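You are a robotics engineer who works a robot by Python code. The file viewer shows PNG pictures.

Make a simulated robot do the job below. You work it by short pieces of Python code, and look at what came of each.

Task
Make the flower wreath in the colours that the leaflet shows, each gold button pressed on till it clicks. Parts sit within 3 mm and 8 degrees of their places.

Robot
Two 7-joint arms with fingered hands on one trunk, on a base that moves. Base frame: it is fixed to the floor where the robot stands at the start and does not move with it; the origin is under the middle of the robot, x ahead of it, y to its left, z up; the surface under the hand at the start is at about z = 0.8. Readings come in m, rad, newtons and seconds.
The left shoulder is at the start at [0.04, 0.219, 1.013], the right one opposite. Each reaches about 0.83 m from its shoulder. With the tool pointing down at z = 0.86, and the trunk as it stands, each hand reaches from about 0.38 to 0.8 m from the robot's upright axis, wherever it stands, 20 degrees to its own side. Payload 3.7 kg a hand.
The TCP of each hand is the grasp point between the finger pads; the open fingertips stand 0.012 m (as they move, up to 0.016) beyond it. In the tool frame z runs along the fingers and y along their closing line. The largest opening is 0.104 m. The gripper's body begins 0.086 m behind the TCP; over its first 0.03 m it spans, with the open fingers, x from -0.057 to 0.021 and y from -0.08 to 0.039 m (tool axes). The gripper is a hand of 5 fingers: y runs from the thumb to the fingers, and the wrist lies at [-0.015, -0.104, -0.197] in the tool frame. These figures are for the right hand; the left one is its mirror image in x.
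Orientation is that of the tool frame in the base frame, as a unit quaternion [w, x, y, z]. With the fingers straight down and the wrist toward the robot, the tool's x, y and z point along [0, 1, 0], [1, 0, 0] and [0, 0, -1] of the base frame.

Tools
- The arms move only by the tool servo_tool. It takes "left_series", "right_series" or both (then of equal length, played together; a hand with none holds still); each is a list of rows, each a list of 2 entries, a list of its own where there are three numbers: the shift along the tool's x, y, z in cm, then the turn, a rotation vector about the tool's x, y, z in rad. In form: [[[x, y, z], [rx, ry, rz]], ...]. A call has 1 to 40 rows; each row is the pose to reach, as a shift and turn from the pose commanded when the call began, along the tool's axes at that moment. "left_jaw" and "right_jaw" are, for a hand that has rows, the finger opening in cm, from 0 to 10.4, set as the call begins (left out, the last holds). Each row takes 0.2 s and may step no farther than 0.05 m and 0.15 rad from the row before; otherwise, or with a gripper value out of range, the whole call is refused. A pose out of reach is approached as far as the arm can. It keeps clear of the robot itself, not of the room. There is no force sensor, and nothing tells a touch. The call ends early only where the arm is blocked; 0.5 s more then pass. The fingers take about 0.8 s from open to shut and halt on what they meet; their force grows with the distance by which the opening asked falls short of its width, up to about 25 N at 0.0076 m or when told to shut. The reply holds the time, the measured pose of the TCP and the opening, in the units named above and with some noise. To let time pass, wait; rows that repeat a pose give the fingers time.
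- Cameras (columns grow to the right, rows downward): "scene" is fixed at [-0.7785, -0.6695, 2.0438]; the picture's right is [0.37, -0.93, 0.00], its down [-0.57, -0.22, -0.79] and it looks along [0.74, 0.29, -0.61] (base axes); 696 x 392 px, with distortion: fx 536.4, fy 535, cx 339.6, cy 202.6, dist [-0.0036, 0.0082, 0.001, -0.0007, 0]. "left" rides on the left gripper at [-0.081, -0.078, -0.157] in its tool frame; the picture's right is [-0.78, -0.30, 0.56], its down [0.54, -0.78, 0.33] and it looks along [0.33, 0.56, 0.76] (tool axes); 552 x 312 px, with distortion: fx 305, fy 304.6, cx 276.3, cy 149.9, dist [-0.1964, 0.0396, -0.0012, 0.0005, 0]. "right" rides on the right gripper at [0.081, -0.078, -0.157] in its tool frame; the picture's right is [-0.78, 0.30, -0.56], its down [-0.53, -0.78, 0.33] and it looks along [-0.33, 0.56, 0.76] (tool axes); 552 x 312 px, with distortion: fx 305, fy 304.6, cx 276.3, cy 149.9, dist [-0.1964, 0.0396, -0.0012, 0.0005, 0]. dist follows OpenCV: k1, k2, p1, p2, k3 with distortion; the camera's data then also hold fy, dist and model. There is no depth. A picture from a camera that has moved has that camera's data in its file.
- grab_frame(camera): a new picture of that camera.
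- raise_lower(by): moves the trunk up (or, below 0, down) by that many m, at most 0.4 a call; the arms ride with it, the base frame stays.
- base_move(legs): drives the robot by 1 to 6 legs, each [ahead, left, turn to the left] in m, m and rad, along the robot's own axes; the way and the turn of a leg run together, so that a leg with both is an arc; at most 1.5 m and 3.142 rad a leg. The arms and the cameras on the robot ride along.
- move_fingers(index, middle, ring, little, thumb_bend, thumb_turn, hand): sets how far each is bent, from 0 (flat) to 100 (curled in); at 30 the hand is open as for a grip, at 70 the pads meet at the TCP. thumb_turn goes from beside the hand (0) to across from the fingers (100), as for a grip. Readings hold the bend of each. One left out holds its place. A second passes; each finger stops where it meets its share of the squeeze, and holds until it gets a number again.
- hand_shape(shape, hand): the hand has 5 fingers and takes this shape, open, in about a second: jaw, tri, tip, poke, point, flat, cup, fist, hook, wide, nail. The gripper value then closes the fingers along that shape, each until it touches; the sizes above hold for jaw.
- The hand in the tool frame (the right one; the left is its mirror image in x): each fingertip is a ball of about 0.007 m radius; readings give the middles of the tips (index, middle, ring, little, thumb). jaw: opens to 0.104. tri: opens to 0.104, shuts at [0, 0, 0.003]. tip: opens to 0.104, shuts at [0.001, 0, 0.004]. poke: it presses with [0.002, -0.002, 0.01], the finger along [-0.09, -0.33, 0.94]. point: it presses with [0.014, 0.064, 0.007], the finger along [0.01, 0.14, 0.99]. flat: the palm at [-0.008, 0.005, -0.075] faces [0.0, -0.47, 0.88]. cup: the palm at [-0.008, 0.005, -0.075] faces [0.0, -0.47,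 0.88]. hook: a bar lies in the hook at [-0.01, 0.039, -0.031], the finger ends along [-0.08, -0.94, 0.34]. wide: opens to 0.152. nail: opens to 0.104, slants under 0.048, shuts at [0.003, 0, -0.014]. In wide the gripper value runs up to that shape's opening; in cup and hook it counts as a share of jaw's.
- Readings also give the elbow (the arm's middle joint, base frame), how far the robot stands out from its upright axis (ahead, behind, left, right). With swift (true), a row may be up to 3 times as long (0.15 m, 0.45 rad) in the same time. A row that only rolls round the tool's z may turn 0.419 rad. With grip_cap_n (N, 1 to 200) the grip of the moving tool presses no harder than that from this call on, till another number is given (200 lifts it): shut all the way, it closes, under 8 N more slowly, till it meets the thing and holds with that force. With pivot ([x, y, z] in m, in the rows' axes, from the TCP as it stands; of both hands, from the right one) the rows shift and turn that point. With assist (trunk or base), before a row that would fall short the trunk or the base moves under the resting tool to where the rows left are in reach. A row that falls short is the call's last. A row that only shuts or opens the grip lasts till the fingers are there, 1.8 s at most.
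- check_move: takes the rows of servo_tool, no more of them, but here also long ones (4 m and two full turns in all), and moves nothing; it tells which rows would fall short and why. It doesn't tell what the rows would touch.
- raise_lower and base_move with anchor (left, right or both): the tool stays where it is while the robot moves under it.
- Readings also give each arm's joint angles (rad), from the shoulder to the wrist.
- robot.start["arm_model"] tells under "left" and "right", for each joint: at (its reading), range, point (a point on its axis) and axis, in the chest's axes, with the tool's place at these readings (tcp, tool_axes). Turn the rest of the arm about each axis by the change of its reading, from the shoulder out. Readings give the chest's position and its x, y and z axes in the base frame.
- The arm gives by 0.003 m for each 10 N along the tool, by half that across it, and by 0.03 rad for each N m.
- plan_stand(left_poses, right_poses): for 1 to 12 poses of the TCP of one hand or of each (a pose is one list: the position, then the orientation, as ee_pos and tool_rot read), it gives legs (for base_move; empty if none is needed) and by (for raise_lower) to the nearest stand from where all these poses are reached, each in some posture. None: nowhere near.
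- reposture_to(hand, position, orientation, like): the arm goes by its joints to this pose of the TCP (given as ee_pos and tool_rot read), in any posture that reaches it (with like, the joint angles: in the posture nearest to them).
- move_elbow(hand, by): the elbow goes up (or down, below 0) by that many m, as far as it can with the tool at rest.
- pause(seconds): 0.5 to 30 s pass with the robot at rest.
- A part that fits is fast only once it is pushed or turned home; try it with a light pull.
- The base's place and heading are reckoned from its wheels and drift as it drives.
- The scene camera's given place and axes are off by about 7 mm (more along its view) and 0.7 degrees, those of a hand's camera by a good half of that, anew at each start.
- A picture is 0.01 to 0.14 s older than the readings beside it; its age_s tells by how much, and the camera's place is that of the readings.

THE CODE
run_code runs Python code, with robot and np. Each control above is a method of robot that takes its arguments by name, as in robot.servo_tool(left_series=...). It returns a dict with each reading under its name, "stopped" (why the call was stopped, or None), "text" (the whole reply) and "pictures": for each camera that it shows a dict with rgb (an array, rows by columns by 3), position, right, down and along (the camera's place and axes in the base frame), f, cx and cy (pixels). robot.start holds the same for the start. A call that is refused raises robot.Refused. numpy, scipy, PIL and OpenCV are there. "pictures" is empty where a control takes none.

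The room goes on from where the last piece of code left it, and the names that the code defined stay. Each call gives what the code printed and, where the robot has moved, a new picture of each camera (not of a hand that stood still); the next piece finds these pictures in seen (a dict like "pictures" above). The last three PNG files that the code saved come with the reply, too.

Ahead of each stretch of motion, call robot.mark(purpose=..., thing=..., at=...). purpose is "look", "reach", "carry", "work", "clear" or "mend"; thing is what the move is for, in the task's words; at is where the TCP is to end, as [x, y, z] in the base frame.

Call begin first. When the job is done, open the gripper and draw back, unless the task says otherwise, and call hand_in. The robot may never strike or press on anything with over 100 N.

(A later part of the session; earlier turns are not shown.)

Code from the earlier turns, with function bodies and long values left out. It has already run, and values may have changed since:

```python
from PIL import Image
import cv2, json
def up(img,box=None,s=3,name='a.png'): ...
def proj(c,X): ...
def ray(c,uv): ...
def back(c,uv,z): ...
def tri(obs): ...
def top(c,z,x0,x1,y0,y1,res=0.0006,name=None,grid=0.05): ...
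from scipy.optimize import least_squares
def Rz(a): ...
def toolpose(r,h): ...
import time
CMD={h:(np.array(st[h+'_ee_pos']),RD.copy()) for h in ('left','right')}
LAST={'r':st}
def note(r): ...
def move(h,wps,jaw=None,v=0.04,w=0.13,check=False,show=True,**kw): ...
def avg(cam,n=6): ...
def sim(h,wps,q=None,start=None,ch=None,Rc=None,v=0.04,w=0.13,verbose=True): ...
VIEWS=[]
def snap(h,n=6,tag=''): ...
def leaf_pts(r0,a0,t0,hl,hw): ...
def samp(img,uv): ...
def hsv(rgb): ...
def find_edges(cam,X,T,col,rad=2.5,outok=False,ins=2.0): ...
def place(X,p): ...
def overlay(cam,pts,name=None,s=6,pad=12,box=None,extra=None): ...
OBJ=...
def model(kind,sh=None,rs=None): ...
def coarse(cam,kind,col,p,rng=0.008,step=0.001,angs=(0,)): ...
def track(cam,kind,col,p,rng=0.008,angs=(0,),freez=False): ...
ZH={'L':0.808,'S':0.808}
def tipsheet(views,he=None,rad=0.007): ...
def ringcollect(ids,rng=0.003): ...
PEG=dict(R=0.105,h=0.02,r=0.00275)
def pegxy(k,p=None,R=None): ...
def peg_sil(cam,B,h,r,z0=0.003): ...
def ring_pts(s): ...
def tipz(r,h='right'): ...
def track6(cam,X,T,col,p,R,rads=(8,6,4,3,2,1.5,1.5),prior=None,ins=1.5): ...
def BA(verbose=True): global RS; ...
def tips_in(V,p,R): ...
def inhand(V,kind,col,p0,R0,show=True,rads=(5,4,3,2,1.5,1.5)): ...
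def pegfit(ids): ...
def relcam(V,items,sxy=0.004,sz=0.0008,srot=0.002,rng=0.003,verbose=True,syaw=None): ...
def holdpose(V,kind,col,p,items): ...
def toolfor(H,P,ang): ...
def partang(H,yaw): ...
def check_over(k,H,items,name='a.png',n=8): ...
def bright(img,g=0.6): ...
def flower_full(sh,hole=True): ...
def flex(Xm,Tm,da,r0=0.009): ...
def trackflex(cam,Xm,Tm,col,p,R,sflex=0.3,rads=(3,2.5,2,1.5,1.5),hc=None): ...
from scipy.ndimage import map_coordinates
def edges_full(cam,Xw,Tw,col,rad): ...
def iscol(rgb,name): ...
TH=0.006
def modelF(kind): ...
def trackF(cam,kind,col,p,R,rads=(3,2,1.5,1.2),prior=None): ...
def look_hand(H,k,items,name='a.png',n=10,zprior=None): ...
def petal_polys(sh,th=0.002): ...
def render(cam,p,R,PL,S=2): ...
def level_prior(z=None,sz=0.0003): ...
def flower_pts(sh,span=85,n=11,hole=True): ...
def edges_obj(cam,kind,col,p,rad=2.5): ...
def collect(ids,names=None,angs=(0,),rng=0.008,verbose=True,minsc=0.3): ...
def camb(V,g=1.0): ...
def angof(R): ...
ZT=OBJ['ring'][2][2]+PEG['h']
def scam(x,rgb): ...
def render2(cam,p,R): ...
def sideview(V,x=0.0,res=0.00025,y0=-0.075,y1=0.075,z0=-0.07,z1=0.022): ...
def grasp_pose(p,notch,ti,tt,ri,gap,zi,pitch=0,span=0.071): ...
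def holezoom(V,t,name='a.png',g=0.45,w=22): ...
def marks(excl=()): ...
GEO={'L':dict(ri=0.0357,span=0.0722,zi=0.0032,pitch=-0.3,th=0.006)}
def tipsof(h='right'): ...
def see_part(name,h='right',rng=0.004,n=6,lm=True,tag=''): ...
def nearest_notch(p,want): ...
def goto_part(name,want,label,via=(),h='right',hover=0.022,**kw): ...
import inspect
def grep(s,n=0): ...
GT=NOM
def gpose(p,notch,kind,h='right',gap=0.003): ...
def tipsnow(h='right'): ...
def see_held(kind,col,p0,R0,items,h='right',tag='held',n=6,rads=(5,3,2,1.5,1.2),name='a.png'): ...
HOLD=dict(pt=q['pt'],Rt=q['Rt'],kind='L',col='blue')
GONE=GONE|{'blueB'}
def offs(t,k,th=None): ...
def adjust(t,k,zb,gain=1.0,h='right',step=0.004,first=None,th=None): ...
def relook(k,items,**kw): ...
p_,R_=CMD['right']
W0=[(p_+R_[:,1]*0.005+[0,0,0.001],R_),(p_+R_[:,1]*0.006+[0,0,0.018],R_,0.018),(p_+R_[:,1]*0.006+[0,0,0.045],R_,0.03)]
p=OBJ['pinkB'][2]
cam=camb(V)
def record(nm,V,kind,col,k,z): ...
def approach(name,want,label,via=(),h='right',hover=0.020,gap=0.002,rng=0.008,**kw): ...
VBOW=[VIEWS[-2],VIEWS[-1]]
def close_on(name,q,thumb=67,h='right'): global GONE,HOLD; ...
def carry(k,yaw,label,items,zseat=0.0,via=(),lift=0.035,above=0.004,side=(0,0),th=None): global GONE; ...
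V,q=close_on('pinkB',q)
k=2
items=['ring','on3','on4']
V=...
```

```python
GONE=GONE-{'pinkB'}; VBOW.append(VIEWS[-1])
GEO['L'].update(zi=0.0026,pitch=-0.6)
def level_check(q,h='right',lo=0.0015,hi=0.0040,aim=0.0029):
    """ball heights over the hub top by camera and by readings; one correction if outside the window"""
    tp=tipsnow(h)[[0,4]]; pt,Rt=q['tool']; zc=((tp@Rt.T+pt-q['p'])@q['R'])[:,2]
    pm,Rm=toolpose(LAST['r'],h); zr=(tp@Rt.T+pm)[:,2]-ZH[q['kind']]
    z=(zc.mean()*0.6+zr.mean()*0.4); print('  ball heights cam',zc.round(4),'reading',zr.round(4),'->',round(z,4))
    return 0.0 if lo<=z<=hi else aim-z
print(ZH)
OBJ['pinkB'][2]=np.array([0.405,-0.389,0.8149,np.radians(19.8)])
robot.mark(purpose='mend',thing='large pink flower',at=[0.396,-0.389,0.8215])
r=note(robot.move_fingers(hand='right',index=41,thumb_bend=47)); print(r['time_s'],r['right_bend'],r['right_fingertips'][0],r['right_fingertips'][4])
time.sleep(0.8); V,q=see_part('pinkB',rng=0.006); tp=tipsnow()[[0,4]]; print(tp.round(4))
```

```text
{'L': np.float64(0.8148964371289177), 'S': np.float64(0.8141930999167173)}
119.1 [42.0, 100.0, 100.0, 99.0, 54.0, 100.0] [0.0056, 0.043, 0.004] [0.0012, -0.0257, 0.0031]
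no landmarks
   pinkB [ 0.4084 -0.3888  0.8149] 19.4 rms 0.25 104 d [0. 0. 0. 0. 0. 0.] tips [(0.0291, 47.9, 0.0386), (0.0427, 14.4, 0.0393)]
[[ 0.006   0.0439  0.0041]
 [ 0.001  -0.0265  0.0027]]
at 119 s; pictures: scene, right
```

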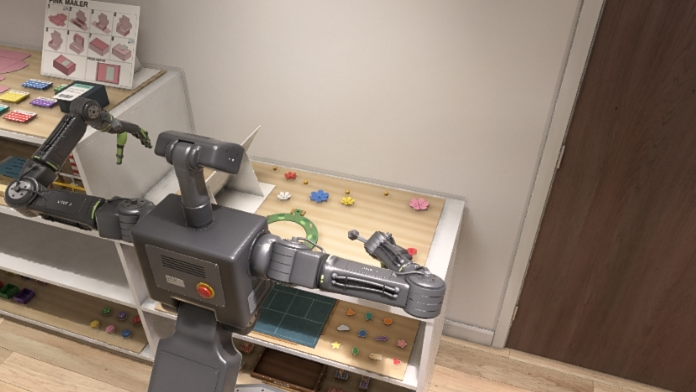

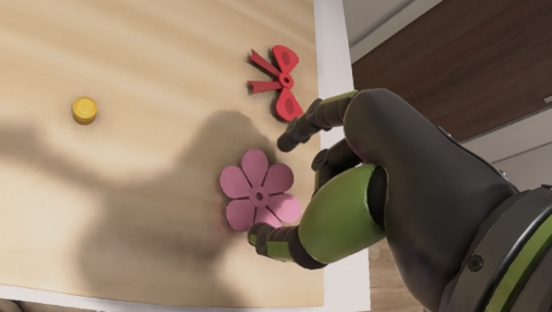

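```python
def descend(name,want,V,h='right',gap=0.0025,thumb_max=None):
    kind,col,p=OBJ[name][:3]; tp=tipsnow(h)[[0,4]]; g=GEO[kind]
    print('  tips',tp.round(4).tolist())
    if tp[0,1]-tp[1,1]<g['span']+gap+0.0025: print('NOT OPEN'); return V,None
    GT[kind][0][1]=tp[0,1]
    tg,Rg=gpose(p,nearest_notch(p,want),kind,h,gap); off=camb(V)['tool'][0]-V['T'][0]; off[2]=0
    r=move(h,[(tg-off+[0,0,0.004],Rg,0.009),(tg-off,Rg)])
    V,q=see_held(kind,col,p[:3],Rz(np.degrees(p[3])),marks([name]),h=h,tag=name)
    if q is None: return V,q
    q['kind']=kind; dz=level_check(q,h,*g['win'])
    if dz:
        p_,R_=CMD[h]; r=move(h,[(p_+[0,0,dz*0.85],R_)])
        V,q=see_held(kind,col,q['p'],q['R'],marks([name]),h=h,tag=name); q['kind']=kind
        if level_check(q,h,*g['win']): print('HEIGHT OFF'); q['bad']=True
    return V,q
GEO['L']['win']=(0.0015,0.0040,0.0029)
def approach(name,want,label,via=(),h='right',hover=0.020,gap=0.0025,rng=0.008,purpose='reach',pre=0.018,**kw):
    kind,col,p=OBJ[name][:3]; tg,Rg=gpose(p,nearest_notch(p,want),kind,h,gap)
    W=list(via)+([(tg+[0,0,hover+pre],Rg,0.045)] if pre else [])+[(tg+[0,0,hover],Rg,0.02 if pre else 0.008)]
    qq,e,w=sim(h,W+[(tg,Rg)])
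    if e>0.002 or w['leaf']<0.012 or w['box']<0.012: print('NOT MOVED'); return None,None
    robot.mark(purpose=purpose,thing=label,at=tg.tolist())
    r=move(h,W,**kw); V,q=see_part(name,h,rng)
    if q['rms']>0.5 or q['ok'].sum()<50: print('unsure'); return V,None
    return descend(name,want,V,h,gap)
V,q=approach('pinkB',-11,'large pink flower',purpose='mend',pre=0,hover=0.017)
```

```text
right err 0.0 {'leaf': 0.486, 'wall': 0.474, 'box': 0.827, 'body': 0.197, 'table': 0.104, 'cam': 0.059} q [ 0.83  1.48 -1.34  2.12  0.54 -0.91  1.35] elbow [ 0.077 -0.533  1.135]
t 120.2 stopped None base [-0.0015, 0.001, 0.003] chest [-0.0004, -0.0004, 1.1626]
  right [ 0.4007 -0.3885  0.8384] err mm [0.6 0.2 0.2] rot err [0.004 0.001 0.004] w 0.0667 elbow [0.0697, -0.538, 1.1442] q [0.855, 1.511, -1.314, 2.155, 0.595, -0.929, 1.307]
no landmarks
   pinkB [ 0.4083 -0.3887  0.8149] 19.3 rms 0.28 107 d [0. 0. 0. 0. 0. 0.] tips [(0.0356, 30.7, 0.0195), (0.044, 27.7, 0.0202)]
  tips [[0.0061, 0.0439, 0.0037], [-0.0003, -0.0364, 0.0028]]
t 121.2 stopped None base [-0.0015, 0.001, 0.003] chest [-0.0004, -0.0003, 1.1626]
  right [ 0.4026 -0.3878  0.8217] err mm [0.6 1.4 0.5] rot err [0.004 0.001 0.005] w 0.0672 elbow [0.0784, -0.5342, 1.1345] q [0.826, 1.485, -1.33, 2.126, 0.543, -0.904, 1.34]
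no landmarks
  at [ 0.4093 -0.3888  0.8151] axis [-0.007  0.003  1.   ] ang 19.4 rms 0.31 102 in tool [0.0015 0.0067 0.0062] 
  tips [[0.0056, 0.0441, 0.0037], [-0.0002, -0.0374, 0.0028]] r,z [[0.0377, 0.0026], [0.0441, 0.0033]]
  ball heights cam [0.0026 0.0033] reading [0.0035 0.0036] -> 0.0032
at 121 s; pictures: scene, right, a.png
```

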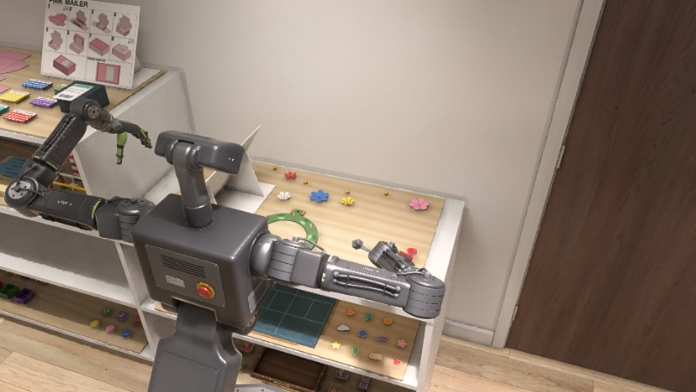

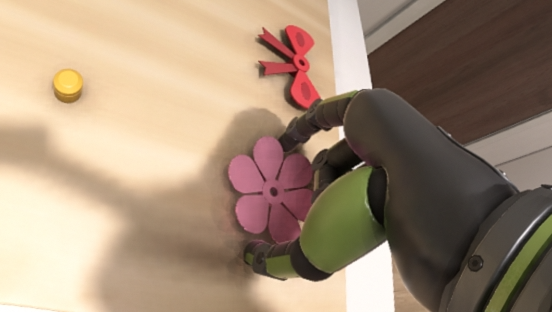

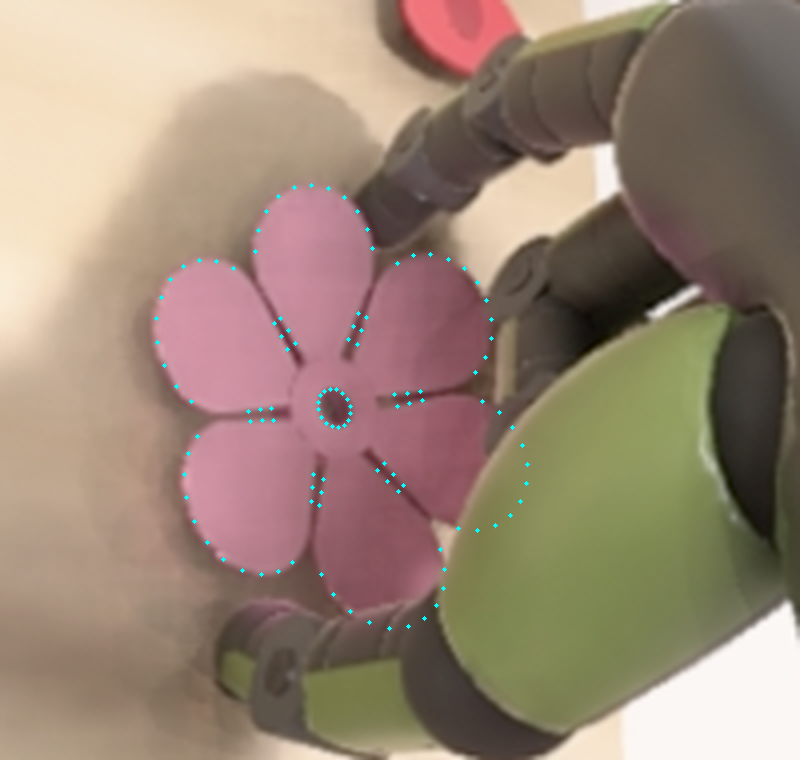

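```python
VBOW.append(VIEWS[-1]); VBOW.append(VIEWS[-2])
V,q=close_on('pinkB',q)
k=2; items=['ring','on3','on4']
if q is not None: V,t=carry(k,27,'large pink flower',items)
```

```text
no landmarks
  at [ 0.413  -0.3891  0.8154] axis [-0.001  0.017  1.   ] ang 19.1 rms 0.27 93 in tool [0.0022 0.0103 0.0059] 
  tips [[0.0059, 0.0451, 0.0027], [-0.001, -0.0258, 0.003]] r,z [[0.035, 0.0034], [0.0362, 0.0028]]
right err 0.0001 {'leaf': 0.063, 'wall': 0.403, 'box': 0.447, 'body': 0.064, 'table': 0.11, 'cam': 0.059} q [ 1.07  0.07 -1.47  1.61  0.52 -1.3   1.08] elbow [ 0.318 -0.22   1.013]
no landmarks
  at [ 0.416  -0.3795  0.8492] axis [-0.023  0.03   0.999] ang 18.4 rms 0.38 87 in tool [0.0022 0.013  0.0068] 
  tips [[0.0065, 0.0472, 0.0027], [-0.0013, -0.0234, 0.003]] r,z [[0.0346, 0.0035], [0.0364, 0.0045]]
t 127.6 stopped None base [-0.0015, 0.001, 0.003] chest [0.0009, 0.0029, 1.1623]
  right [0.4403 0.1323 0.8541] err mm [-0.2 -1.2 -1.3] rot err [-0.001 -0.     0.001] w 0.0561 elbow [0.3339, -0.2243, 1.0366] q [1.15, 0.082, -1.466, 1.656, 0.621, -1.335, 1.091]
  landmarks [('ring', 19), ('on3', 39)] rms 0.2 d [ 0.9  0.9  0.   0.4 -0.   0.6]
  hub-peg [ 1.28  0.26 29.8 ] bottom [ 1.39  0.25 23.8 ] rigid [ 0.96  0.18 29.88] axis [-0.019  0.002  1.   ] rms 0.32 75 tips [(0.0335, 32.2, 0.0029), (0.0385, 30.4, 0.0054)]
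   in-hand shift mm [-0.08  0.32  0.07] tilt change 1.08 ang 62.2
at 128 s; pictures: scene, right, a.png
```

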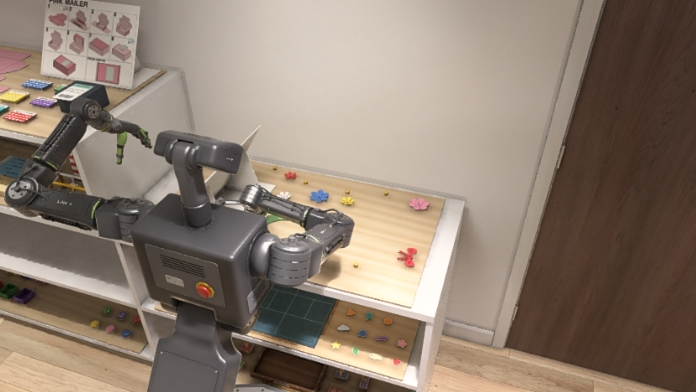

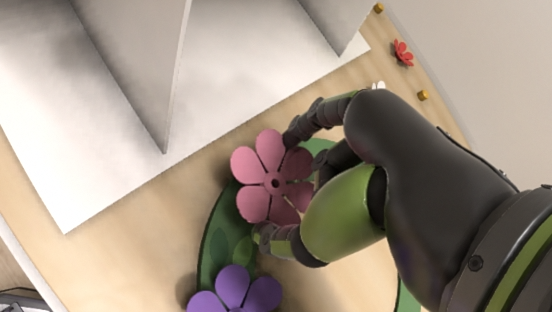

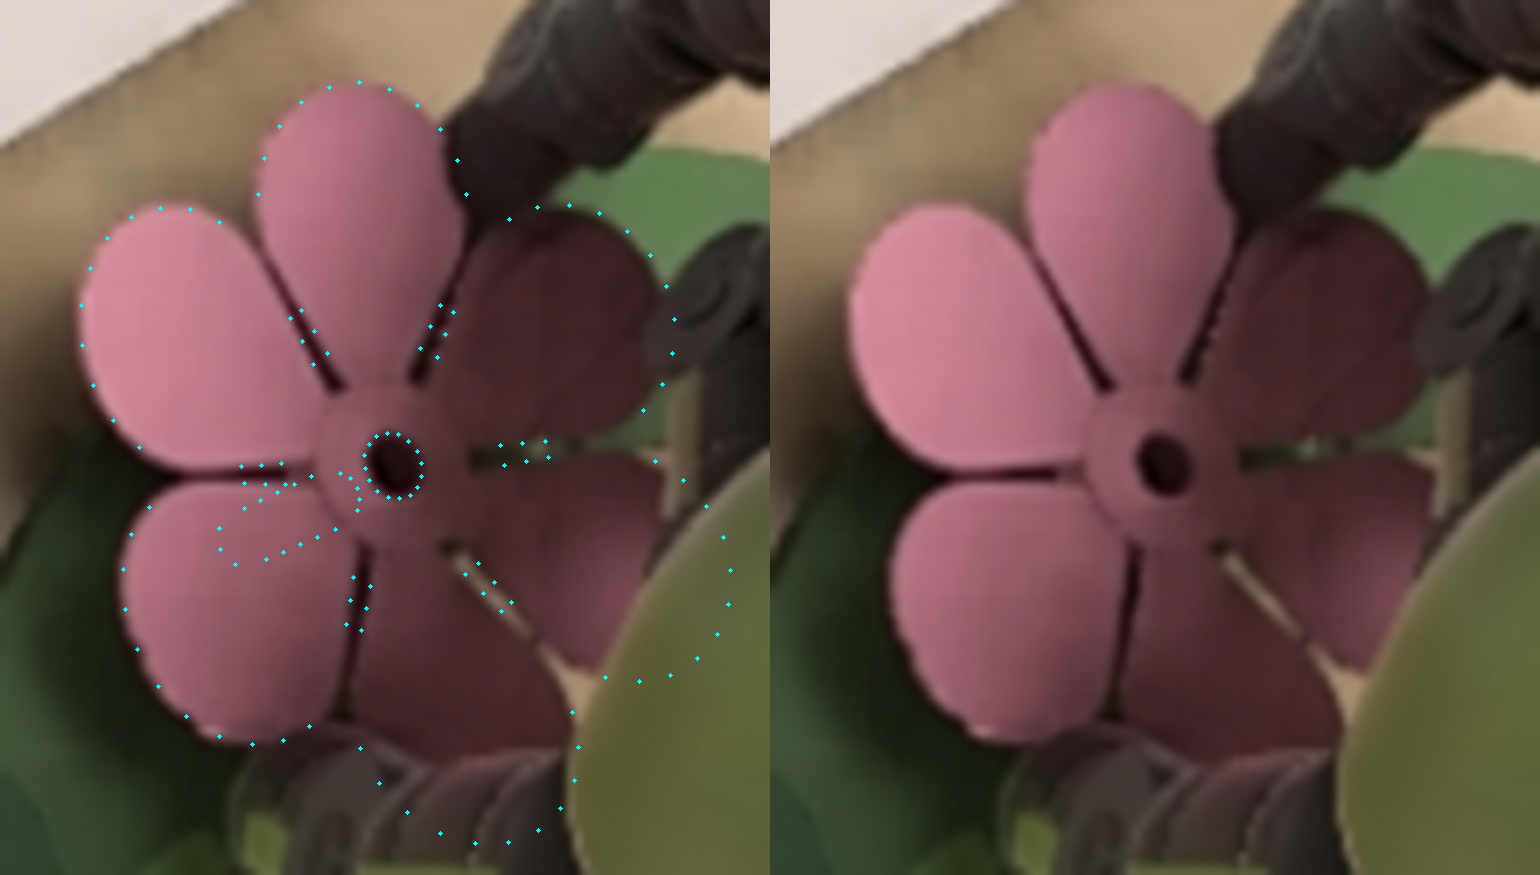

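```python
r=adjust(t,k,PEG['h']+0.0008,gain=0.85); V,t=relook(k,items); HOLD.update(pt=t['pt'],Rt=t['Rt'])
```

```text
landmarks [('ring', 19), ('on3', 40)] rms 0.23 d [ 0.1  0.1 -0.3  0.6 -0.   0.5]
  hub-peg [-0.35 -0.93 28.28] bottom [-0.26 -0.92 22.28] rigid [-0.18 -0.96 28.18] axis [-0.015 -0.002  1.   ] rms 0.47 78 tips [(0.0347, 32.3, 0.003), (0.0372, 30.3, 0.0055)]
   in-hand shift mm [ 0.11 -0.14 -0.1 ] tilt change 0.32 ang 62.2
at 128 s; pictures: scene, a.png
```

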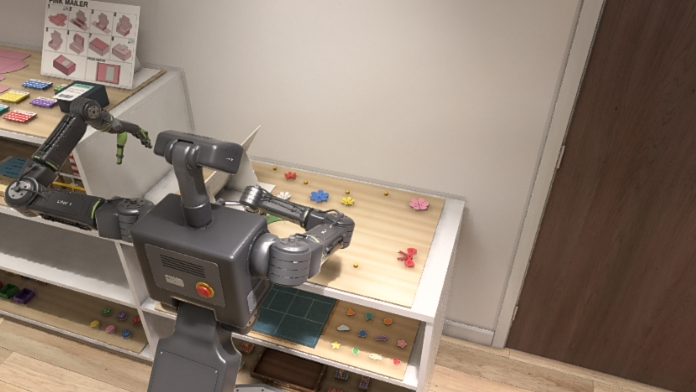

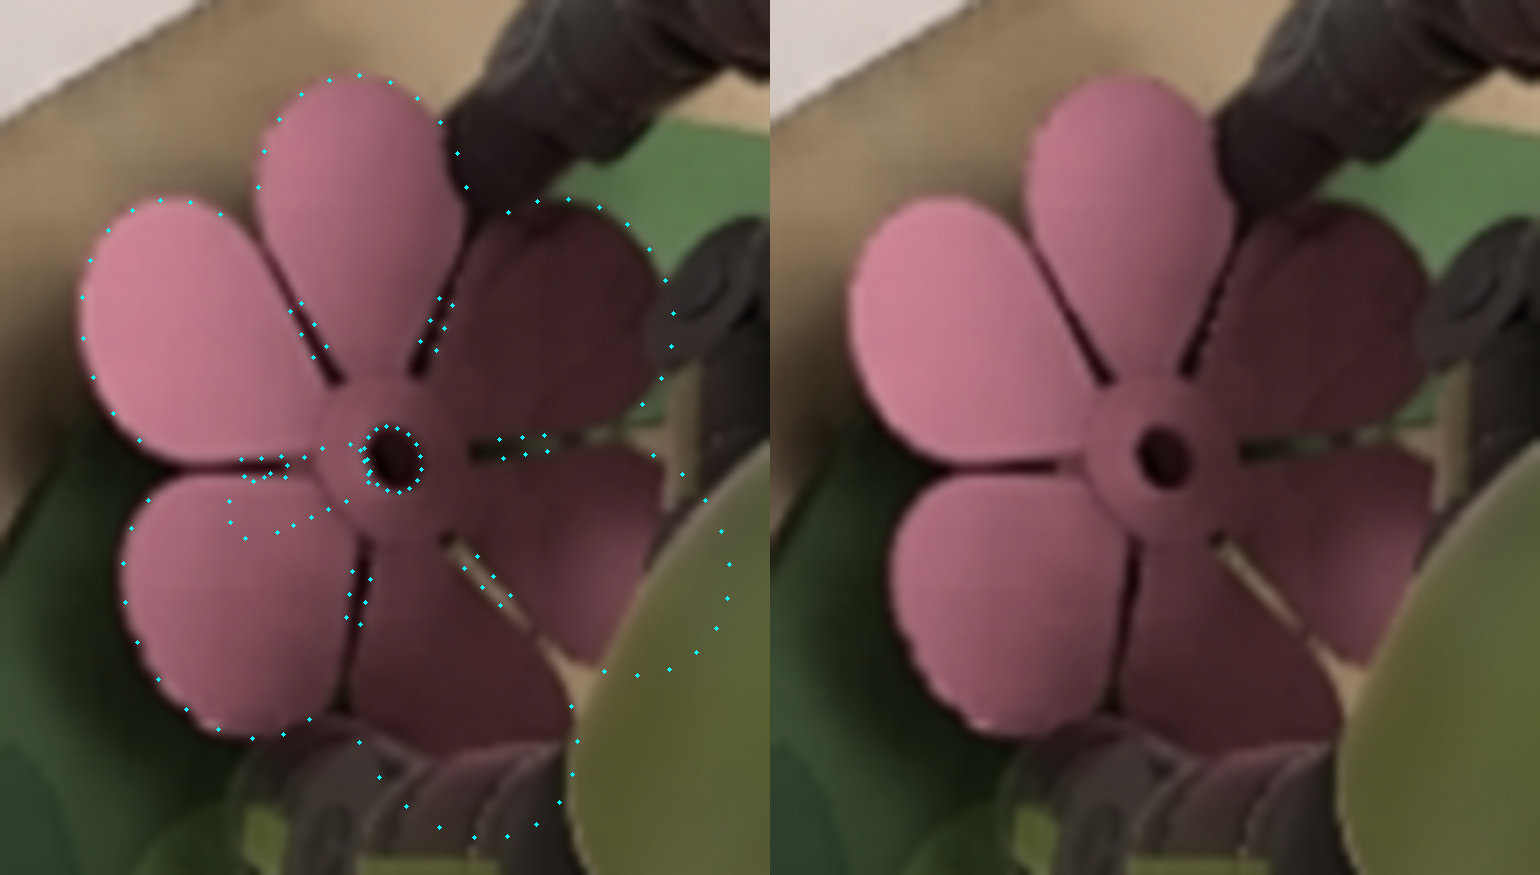

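```python
r=adjust(t,k,PEG['h']-0.0003,gain=0.7); V,t=relook(k,items); o=offs(t,k)
if np.hypot(*o[:2])<0.0008 and t['dtilt']<1.5:
    HOLD.update(pt=t['pt'],Rt=t['Rt']); r=adjust(t,k,PEG['h']-0.003,gain=0.5); V,t=relook(k,items)
```

```text
landmarks [('ring', 22), ('on3', 40)] rms 0.21 d [ 0.5 -0.1 -0.   0.3 -0.1  0.6]
  hub-peg [-0.21 -0.45 25.77] bottom [-0.1  -0.46 19.78] rigid [-0.35 -0.44 25.84] axis [-0.019  0.003  1.   ] rms 0.31 72 tips [(0.0344, 32.9, 0.0029), (0.0376, 29.5, 0.0054)]
   in-hand shift mm [-0.07  0.12  0.06] tilt change 0.36 ang 62.3
  landmarks [('ring', 21), ('on3', 40)] rms 0.25 d [ 0.5  0.2 -0.2  0.4  0.   0.1]
  hub-peg [-0.03  0.29 23.45] bottom [ 0.21  0.06 17.46] rigid [-0.13  0.54 23.31] axis [-0.04   0.038  0.998] rms 0.24 79 tips [(0.0343, 32.9, 0.003), (0.0377, 29.9, 0.0054)]
   in-hand shift mm [-0.26 -0.03 -0.15] tilt change 2.31 ang 62.2
at 129 s; pictures: scene, right, a.png
```

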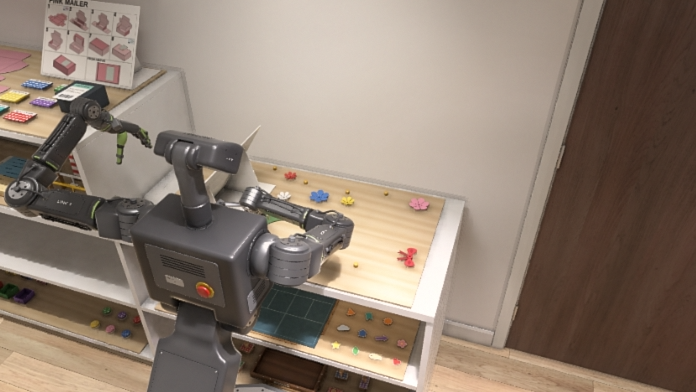

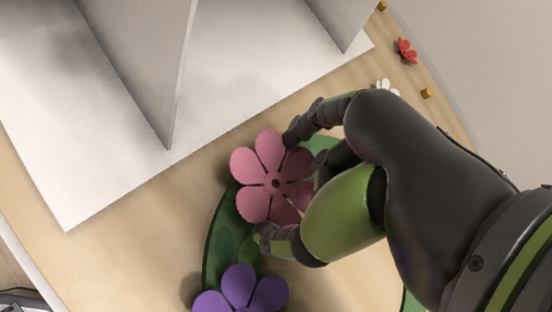

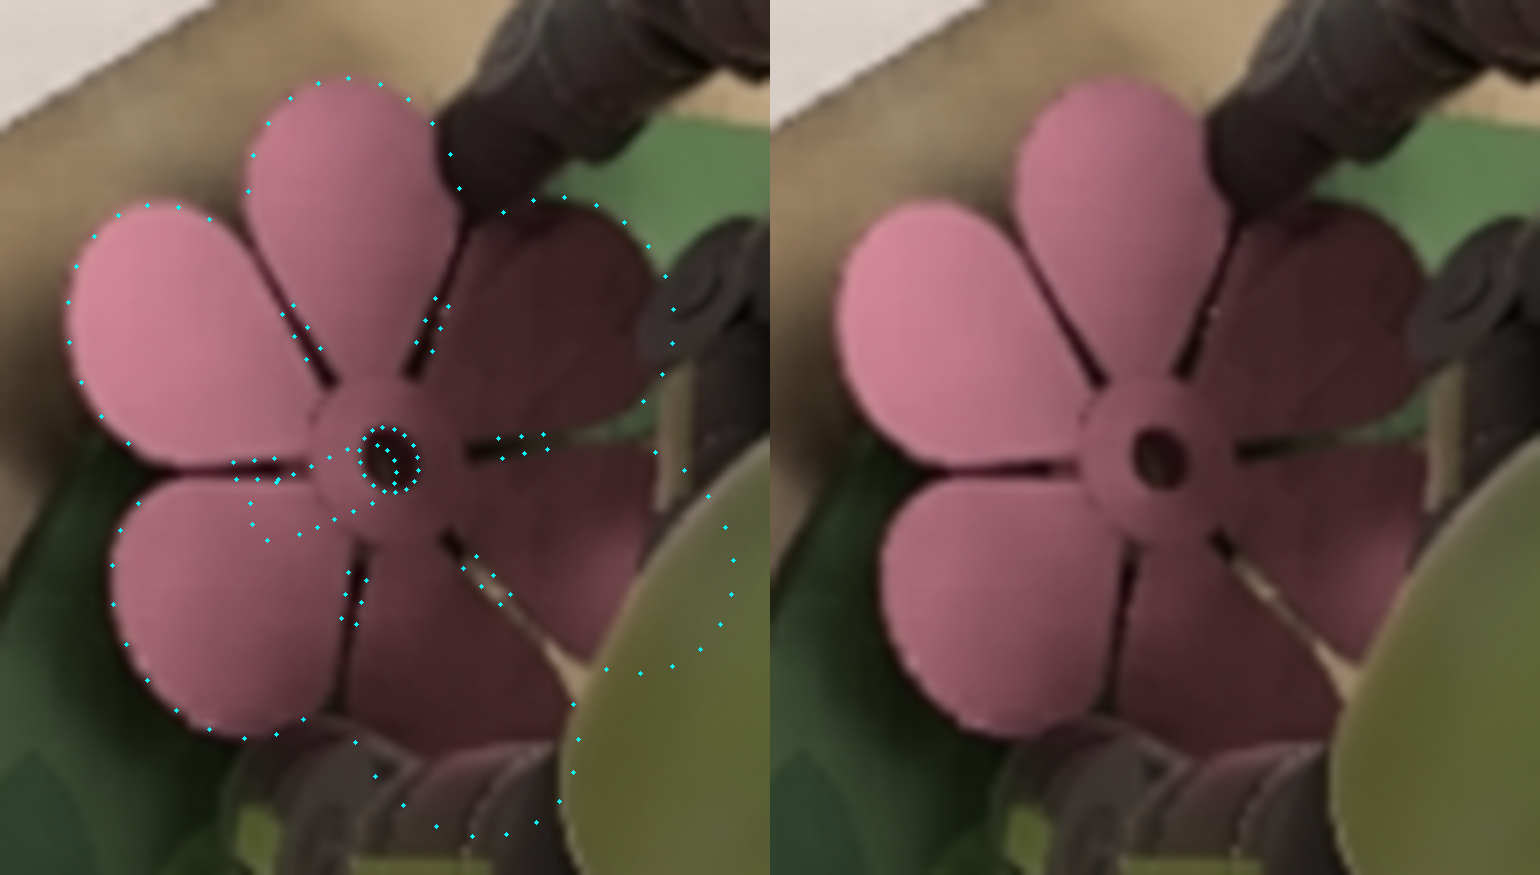

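```python
def seat(t,k,items,label,zb=0.0008,thumb=47,index=41,th=None):
    H=HOLD; h=H['h']; pt,Rt=t['tool']; th=th or TH
    o=pt+Rt@H['pt']-th*(Rt@H['Rt'])[:,2]-pegxy(k); p,R=CMD[h]
    r=move(h,[(p+np.r_[-0.7*o[:2],zb-o[2]],R,0.005)],show=False); V,t=relook(k,items,name='b.png')
    if t is None or t['dtilt']>7 or offs(t,k,th)[2]>zb+0.003: print('NOT DOWN'); return V,None
    p_,R_=CMD[h]; robot.mark(purpose='clear',thing=label,at=(p_+R_[:,1]*0.005+[0,0,0.045]).tolist())
    r=note(robot.move_fingers(hand=h,index=index,thumb_bend=thumb)); print(r['time_s'],r[h+'_fingertips'][0],r[h+'_fingertips'][4])
    V,q=see_held(H['kind'],H['col'],t['p'],t['R'],items,h=h,name='b.png')
    if q is not None: print('  rel peg',((q['p']-pegxy(k))*1000).round(2))
    return V,q
V,q=seat(t,k,items,'large pink flower')
ims=[]
for v in VBOW[:3]:
    ims.append(top(camb(v,0.8),0.814,0.475,0.60,-0.46,-0.35,0.00022,'c.png',0.01)); ims[-1]=np.array(Image.open('c.png'))
Image.fromarray(np.hstack(ims)).save('c.png')
Image.fromarray(np.hstack([np.array(Image.fromarray(v['rgb']).crop((235,5,335,125)).resize((600,720),Image.LANCZOS)) for v in (VBOW[0],VBOW[1],VBOW[3])])).save('a.png')
```

```text
landmarks [('on3', 39)] rms 0.22 d [ 0.8 -0.3 -0.3  0.1 -0.  -0.2]
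  hub-peg [ 0.38 -0.12  7.43] bottom [ 0.61 -0.19  1.44] rigid [ 0.17 -0.34  7.  ] axis [-0.039  0.011  0.999] rms 0.26 74 tips [(0.034, 33.0, 0.0023), (0.0368, 29.6, 0.0052)]
   in-hand shift mm [ 0.11  0.28 -0.44] tilt change 1.26 ang 62.7
131.5 [0.0056, 0.0445, 0.0038] [0.0017, -0.0287, 0.003]
  at [0.4499 0.1411 0.825 ] axis [-0.065 -0.037  0.997] ang 64.7 rms 0.3 75 in tool [0.002  0.0121 0.0067] 
  tips [[0.0059, 0.0446, 0.0045], [0.0019, -0.0289, 0.003]] r,z [[0.0327, -0.0009], [0.0405, 0.0076]]
  rel peg [-0.85 -0.5   7.3 ]
at 132 s; pictures: scene, right, b.png, c.png, a.png
```

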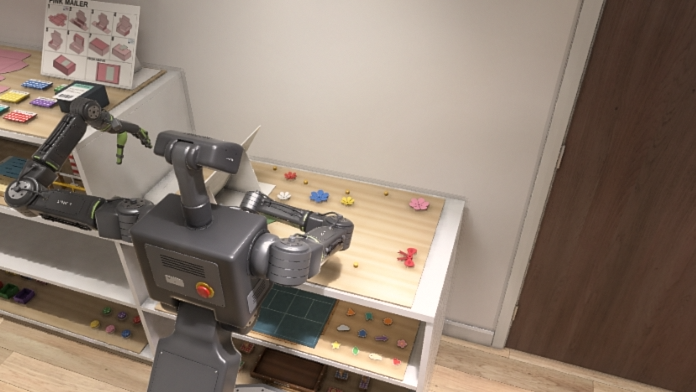

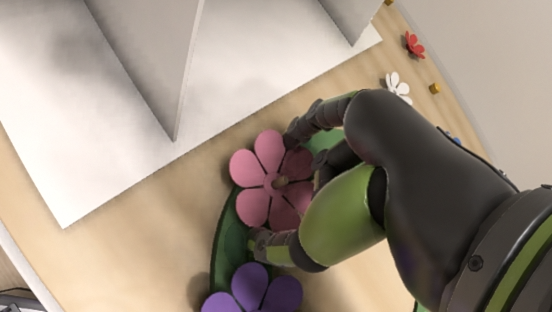

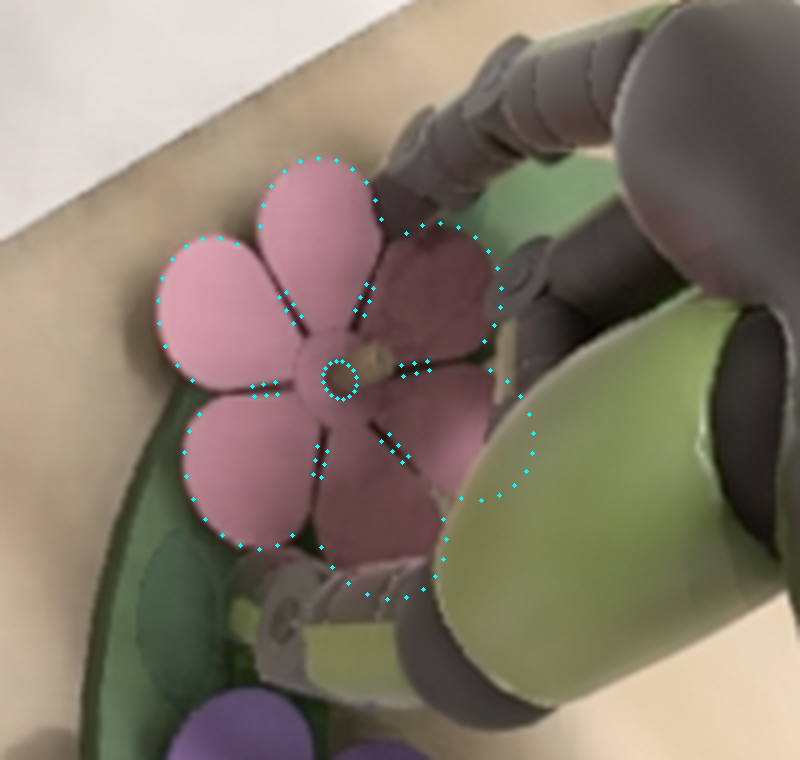

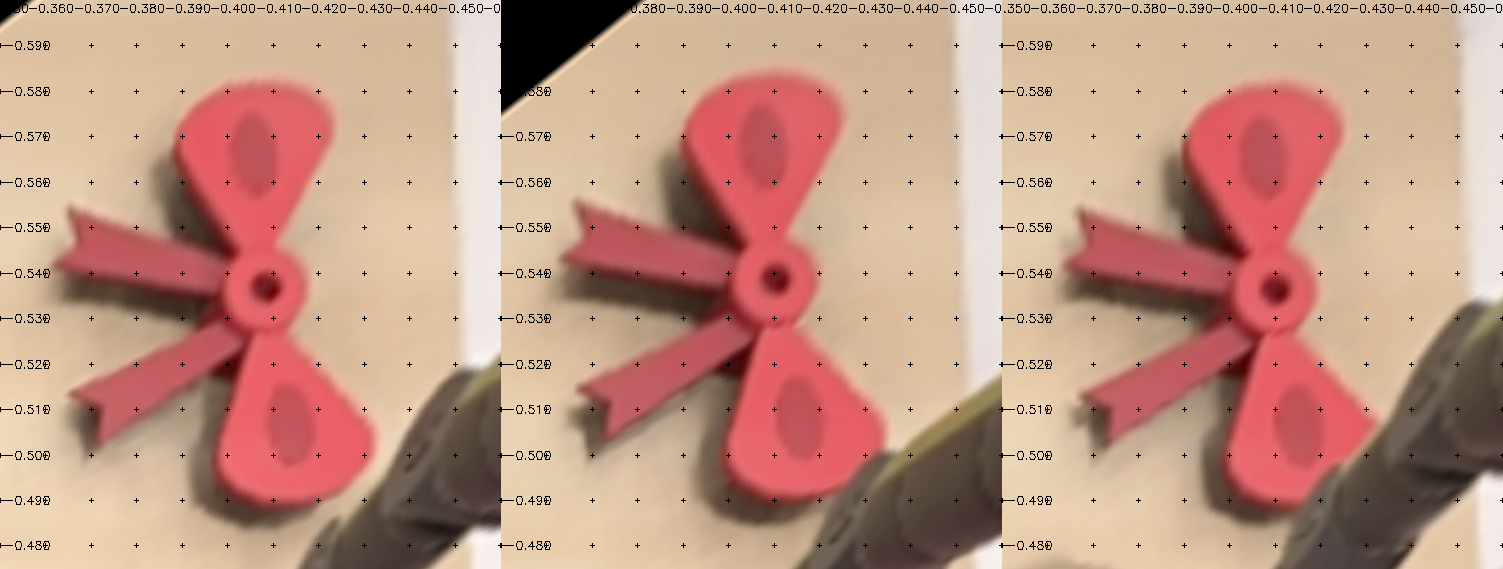

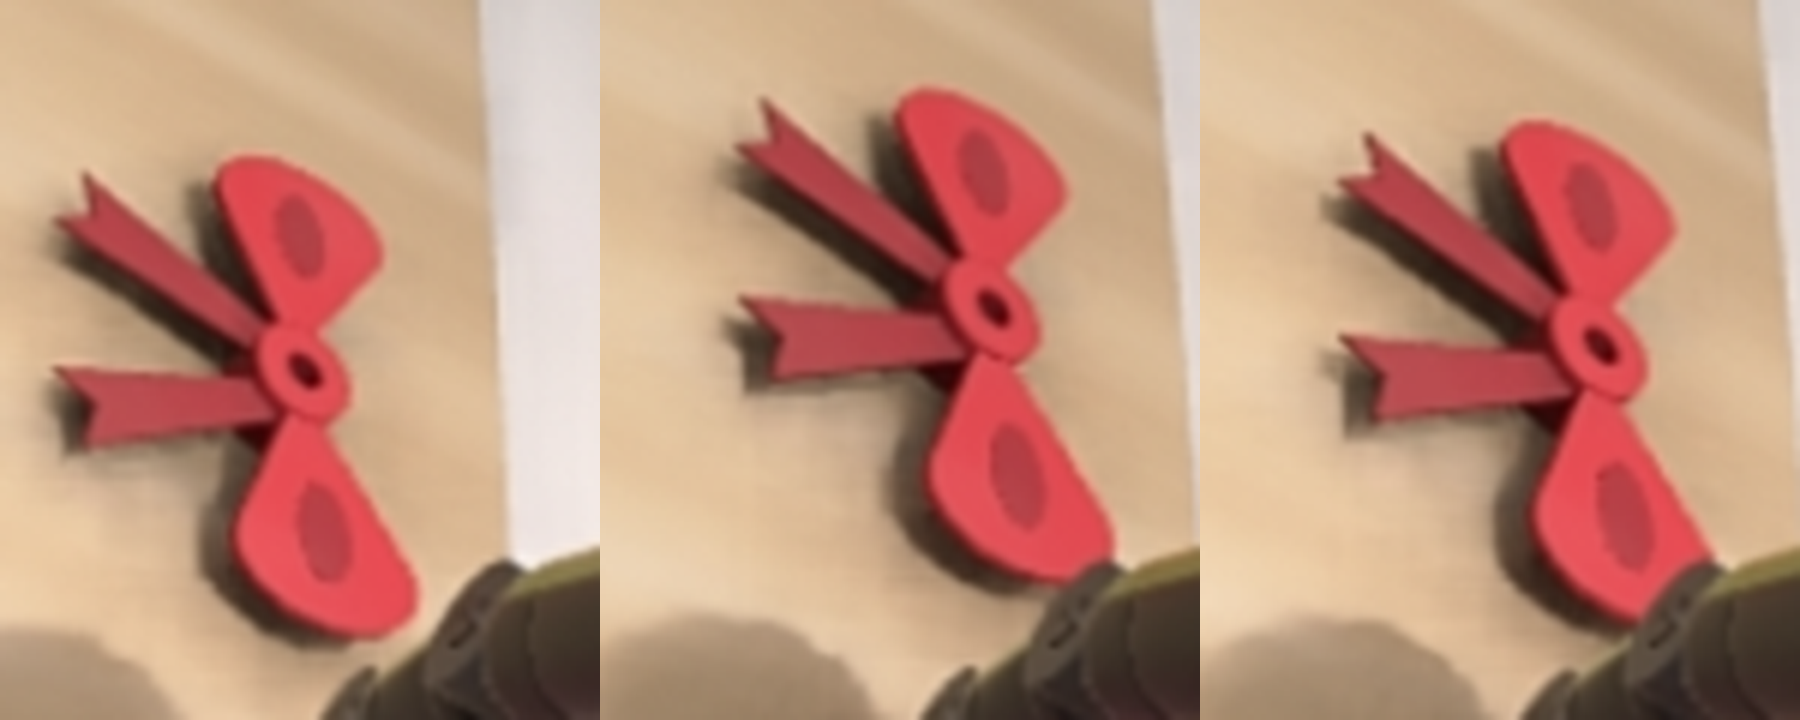

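```python
B0=np.array([0.533,-0.407,0.818]); ims=[]; VB=[]
for v in VIEWS:
    c=camb(v); u=proj(c,B0); d=B0-c['position']
    if 10<u[0]<542 and 10<u[1]<302 and d@c['along']/np.linalg.norm(d)>0.6:
        w=int(305*0.065/np.linalg.norm(d)); im=np.array(Image.fromarray(v['rgb']).crop((int(u[0])-w,int(u[1])-w,int(u[0])+w,int(u[1])+w)).resize((300,300),Image.LANCZOS))
        if iscol(im,'red').sum()>2000:
            cv2.putText(im,'%d %s'%(v['id'],c['position'].round(2)),(3,14),0,0.45,(0,0,255),1); ims.append(im); VB.append(v['id'])
print(VB)
while len(ims)%5: ims.append(0*ims[0])
Image.fromarray(np.vstack([np.hstack(ims[i:i+5]) for i in range(0,len(ims),5)])).save('a.png')
sc=avg('scene',10); up(sc['rgb'],(385,238,430,276),16,'b.png')
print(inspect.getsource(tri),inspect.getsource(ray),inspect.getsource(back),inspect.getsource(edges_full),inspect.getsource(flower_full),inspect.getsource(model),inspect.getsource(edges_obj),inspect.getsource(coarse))
```

```text
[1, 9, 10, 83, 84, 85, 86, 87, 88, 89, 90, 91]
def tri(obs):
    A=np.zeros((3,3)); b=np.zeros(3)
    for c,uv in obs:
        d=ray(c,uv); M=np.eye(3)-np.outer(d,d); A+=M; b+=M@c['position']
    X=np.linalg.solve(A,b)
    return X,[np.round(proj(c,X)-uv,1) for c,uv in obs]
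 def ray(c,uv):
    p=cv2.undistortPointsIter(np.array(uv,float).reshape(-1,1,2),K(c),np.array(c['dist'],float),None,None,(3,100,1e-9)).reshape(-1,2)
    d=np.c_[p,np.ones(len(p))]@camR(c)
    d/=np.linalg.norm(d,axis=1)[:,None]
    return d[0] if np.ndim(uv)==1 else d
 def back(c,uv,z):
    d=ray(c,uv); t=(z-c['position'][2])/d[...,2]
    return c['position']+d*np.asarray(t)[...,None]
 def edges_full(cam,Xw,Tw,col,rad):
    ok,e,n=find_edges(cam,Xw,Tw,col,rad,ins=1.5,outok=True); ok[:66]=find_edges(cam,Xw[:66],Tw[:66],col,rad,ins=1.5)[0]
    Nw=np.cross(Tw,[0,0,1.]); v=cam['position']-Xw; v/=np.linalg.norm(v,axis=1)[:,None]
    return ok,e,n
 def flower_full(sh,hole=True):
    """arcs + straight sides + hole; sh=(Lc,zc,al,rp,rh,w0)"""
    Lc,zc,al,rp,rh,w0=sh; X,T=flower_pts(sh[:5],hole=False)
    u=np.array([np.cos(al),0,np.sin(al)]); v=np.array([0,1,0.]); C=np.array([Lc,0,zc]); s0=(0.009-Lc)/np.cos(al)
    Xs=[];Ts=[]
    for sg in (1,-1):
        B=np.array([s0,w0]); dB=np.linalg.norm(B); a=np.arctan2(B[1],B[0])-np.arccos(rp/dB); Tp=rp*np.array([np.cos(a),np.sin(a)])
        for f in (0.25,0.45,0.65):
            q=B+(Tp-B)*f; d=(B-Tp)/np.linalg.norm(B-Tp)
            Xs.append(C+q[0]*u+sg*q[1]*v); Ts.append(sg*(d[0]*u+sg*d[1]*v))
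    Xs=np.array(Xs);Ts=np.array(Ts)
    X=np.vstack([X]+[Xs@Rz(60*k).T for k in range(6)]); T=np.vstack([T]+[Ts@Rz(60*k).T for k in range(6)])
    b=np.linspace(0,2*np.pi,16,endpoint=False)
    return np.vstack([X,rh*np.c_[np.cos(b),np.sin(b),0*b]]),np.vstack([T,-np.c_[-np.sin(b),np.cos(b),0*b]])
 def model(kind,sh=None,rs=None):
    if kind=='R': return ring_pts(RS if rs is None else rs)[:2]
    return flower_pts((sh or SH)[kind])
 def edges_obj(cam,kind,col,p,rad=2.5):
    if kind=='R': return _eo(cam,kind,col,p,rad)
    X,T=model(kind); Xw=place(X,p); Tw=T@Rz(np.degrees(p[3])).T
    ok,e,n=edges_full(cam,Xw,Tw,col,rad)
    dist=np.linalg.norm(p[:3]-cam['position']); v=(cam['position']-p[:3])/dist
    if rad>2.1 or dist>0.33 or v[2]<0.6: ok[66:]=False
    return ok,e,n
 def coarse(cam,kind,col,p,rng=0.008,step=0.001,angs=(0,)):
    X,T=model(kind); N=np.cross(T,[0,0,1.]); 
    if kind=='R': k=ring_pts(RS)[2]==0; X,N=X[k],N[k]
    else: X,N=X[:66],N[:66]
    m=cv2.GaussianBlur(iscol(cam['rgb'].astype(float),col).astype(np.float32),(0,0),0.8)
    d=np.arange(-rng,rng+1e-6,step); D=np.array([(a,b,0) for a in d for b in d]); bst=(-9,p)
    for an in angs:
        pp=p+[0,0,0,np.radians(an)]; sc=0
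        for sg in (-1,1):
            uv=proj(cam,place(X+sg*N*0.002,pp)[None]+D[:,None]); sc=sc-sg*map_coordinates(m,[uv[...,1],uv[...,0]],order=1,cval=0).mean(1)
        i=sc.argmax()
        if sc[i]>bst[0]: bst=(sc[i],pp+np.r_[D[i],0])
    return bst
at 132 s; pictures: a.png, b.png
```

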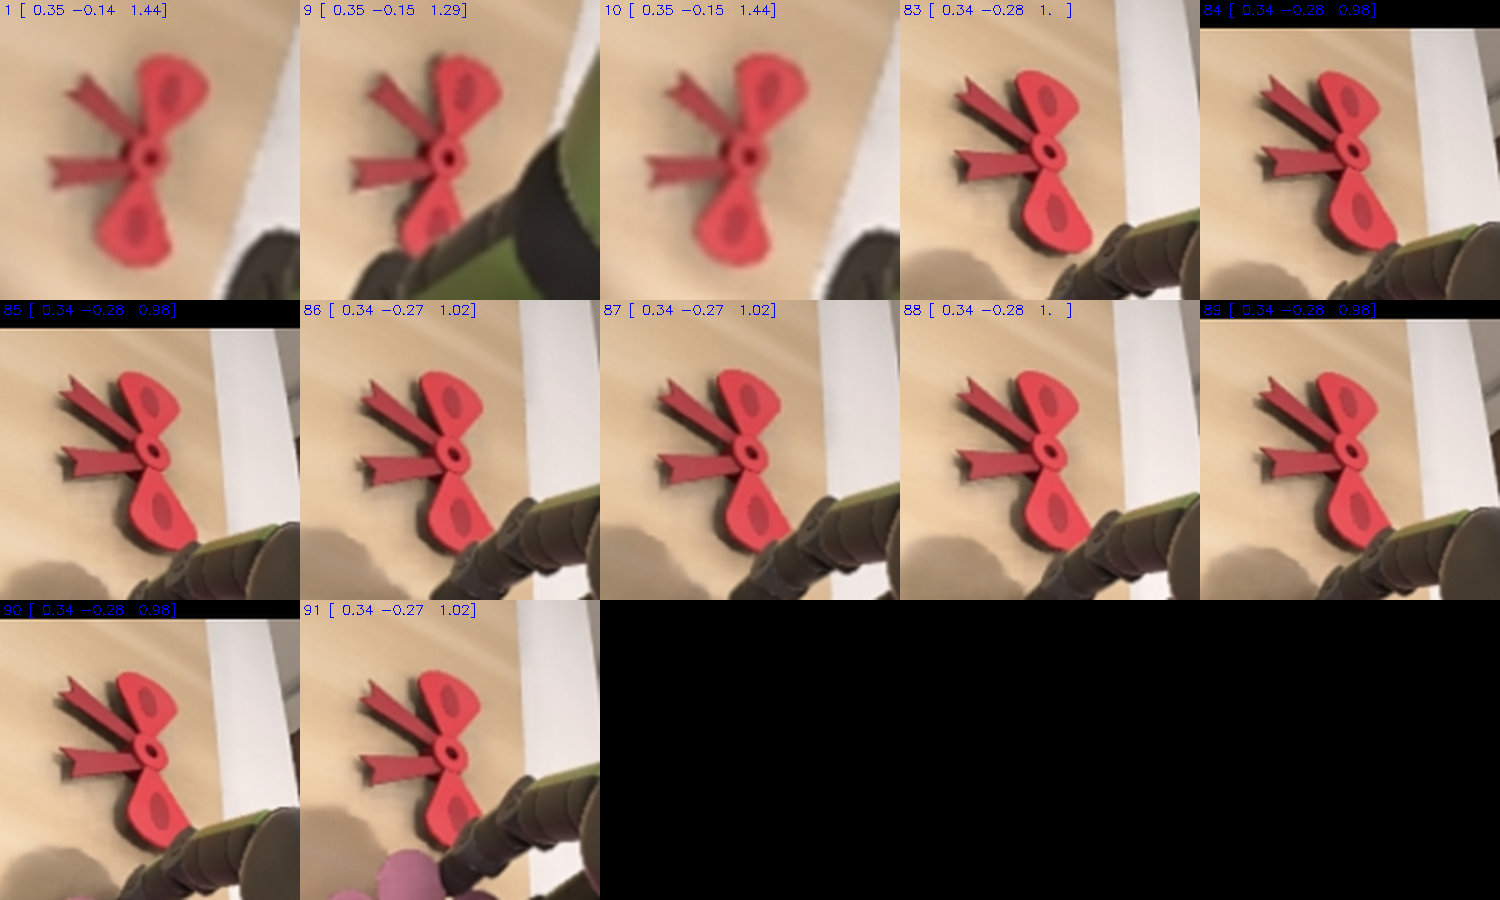

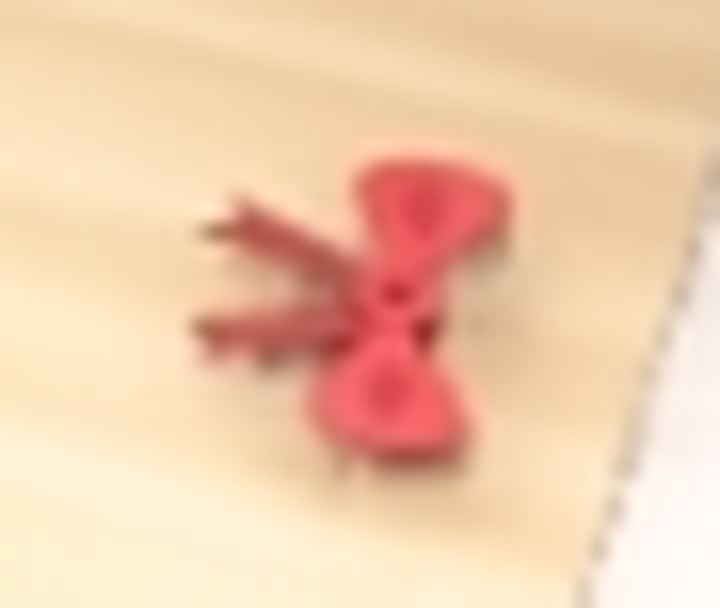

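```python
def blob(v,u0,rad,thr=0.5):
    """centroid of the dark patch near u0 (red channel)"""
    im=v['rgb'][...,0].astype(float); s=8; u0=np.array(u0,float)
    for it in range(3):
        g=np.arange(-rad,rad+1e-6,1/s); U,Vv=np.meshgrid(u0[0]+g,u0[1]+g); a=map_coordinates(im,[Vv,U],order=3)
        m=np.hypot(U-u0[0],Vv-u0[1])<=rad; lo=np.percentile(a[m],3); hi=np.percentile(a[m],90)
        from scipy.ndimage import label
        lab,n=label((a<lo+thr*(hi-lo))&m); c=lab[len(g)//2,len(g)//2]
        if c==0: c=lab[np.unravel_index(np.argmin(np.where(np.hypot(U-u0[0],Vv-u0[1])<rad/2,a,999)),a.shape)]
        w=lab==c; u0=np.array([U[w].mean(),Vv[w].mean()])
    return u0
f6=lambda x,y:np.array([235+x/6-0.5+0.5/6,5+y/6-0.5+0.5/6])
c83=camb(VIEWS[83]); F={'hole':(f6(305,370),0.819,4.5),'far':(f6(299,236),0.818,8),'near':(f6(325,531),0.818,9.5)}
PT3={}
for nm,(u,z,rad) in F.items():
    X=back(c83,u,z); ob=[]
    for i in (83,84,85,86,87,88,89,90,91,9):
        c=camb(VIEWS[i]); sc_=0.29/np.linalg.norm(X-c['position'])*(1 if i>20 else 0.9)
        if i==9 and nm=='near': continue
        ob.append((c,blob(VIEWS[i],proj(c,X),rad*sc_)))
    PT3[nm],e=tri(ob); print(nm,PT3[nm].round(4),np.array(e).tolist(),'without 9',tri([o for o in ob if o[0]['position'][2]<1.1])[0].round(4))
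    F[nm]=ob
# symmetric pairs from one view, given the hub height
prs={'dimple':(F['far'][0][1],F['near'][0][1]),'tail out':(f6(86,173),f6(90,447)),'tail in':(f6(55,220),f6(54,368)),'tail notch':(f6(90,217),f6(101,407))}
for zh in (0.817,0.819,0.821):
    H0=back(c83,F['hole'][0][1],zh)
    def fres(x):
        R=Rz(x[0]); o=[]
        for j,(a,b) in enumerate(prs.values()):
            P_=x[1+3*j:4+3*j]; o+=list(proj(c83,H0+R@P_)-a)+list(proj(c83,H0+R@(P_*[1,-1,1]))-b)
        return o
    s=least_squares(fres,[-82,0,.03,0,-.04,.02,0,-.04,.01,0,-.04,.015,0],x_scale=[1]+[1e-3]*12); print(zh,H0.round(4),round(s.x[0],1),s.x[1:].reshape(-1,3).round(4).tolist(),np.abs(s.fun).max().round(2))
```

```text
hole [ 0.5297 -0.4046  0.821 ] [[0.7, 0.0], [-0.5, 0.2], [-0.4, 0.1], [-0.7, -0.6], [0.1, -0.3], [0.1, -0.3], [-0.0, 0.4], [0.0, 0.4], [0.3, -0.1], [0.1, 0.2]] without 9 [ 0.5251 -0.4017  0.8251]
far [ 0.5597 -0.4032  0.8193] [[0.6, 0.1], [-0.5, 0.2], [-0.4, 0.1], [-0.6, -0.6], [0.1, -0.2], [0.1, -0.3], [-0.1, 0.3], [0.0, 0.4], [0.3, -0.2], [0.2, 0.3]] without 9 [ 0.554  -0.4     0.8239]
near [ 0.473  -0.3892  0.8501] [[0.3, 0.8], [2.2, -1.0], [2.2, -1.0], [-1.0, 2.5], [-0.3, 2.8], [0.3, 0.7], [2.9, 0.3], [2.9, 0.2], [-8.4, -5.5]] without 9 [ 0.473  -0.3892  0.8501]
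0.817 [ 0.5336 -0.4065  0.817 ] -81.8 [[0.0019, 0.0295, -0.0009], [-0.0382, 0.0262, -0.0027], [-0.0438, 0.0141, -0.0028], [-0.0365, 0.0182, -0.0032]] 0.6
0.819 [ 0.5314 -0.4052  0.819 ] -81.8 [[0.0018, 0.0292, -0.0009], [-0.0378, 0.0259, -0.0026], [-0.0433, 0.0139, -0.0028], [-0.0361, 0.018, -0.0032]] 0.6
0.821 [ 0.5293 -0.4039  0.821 ] -81.8 [[0.0018, 0.0288, -0.0009], [-0.0374, 0.0256, -0.0026], [-0.0429, 0.0138, -0.0028], [-0.0358, 0.0178, -0.0032]] 0.6
at 132 s; pictures: none, as the robot has not moved
```

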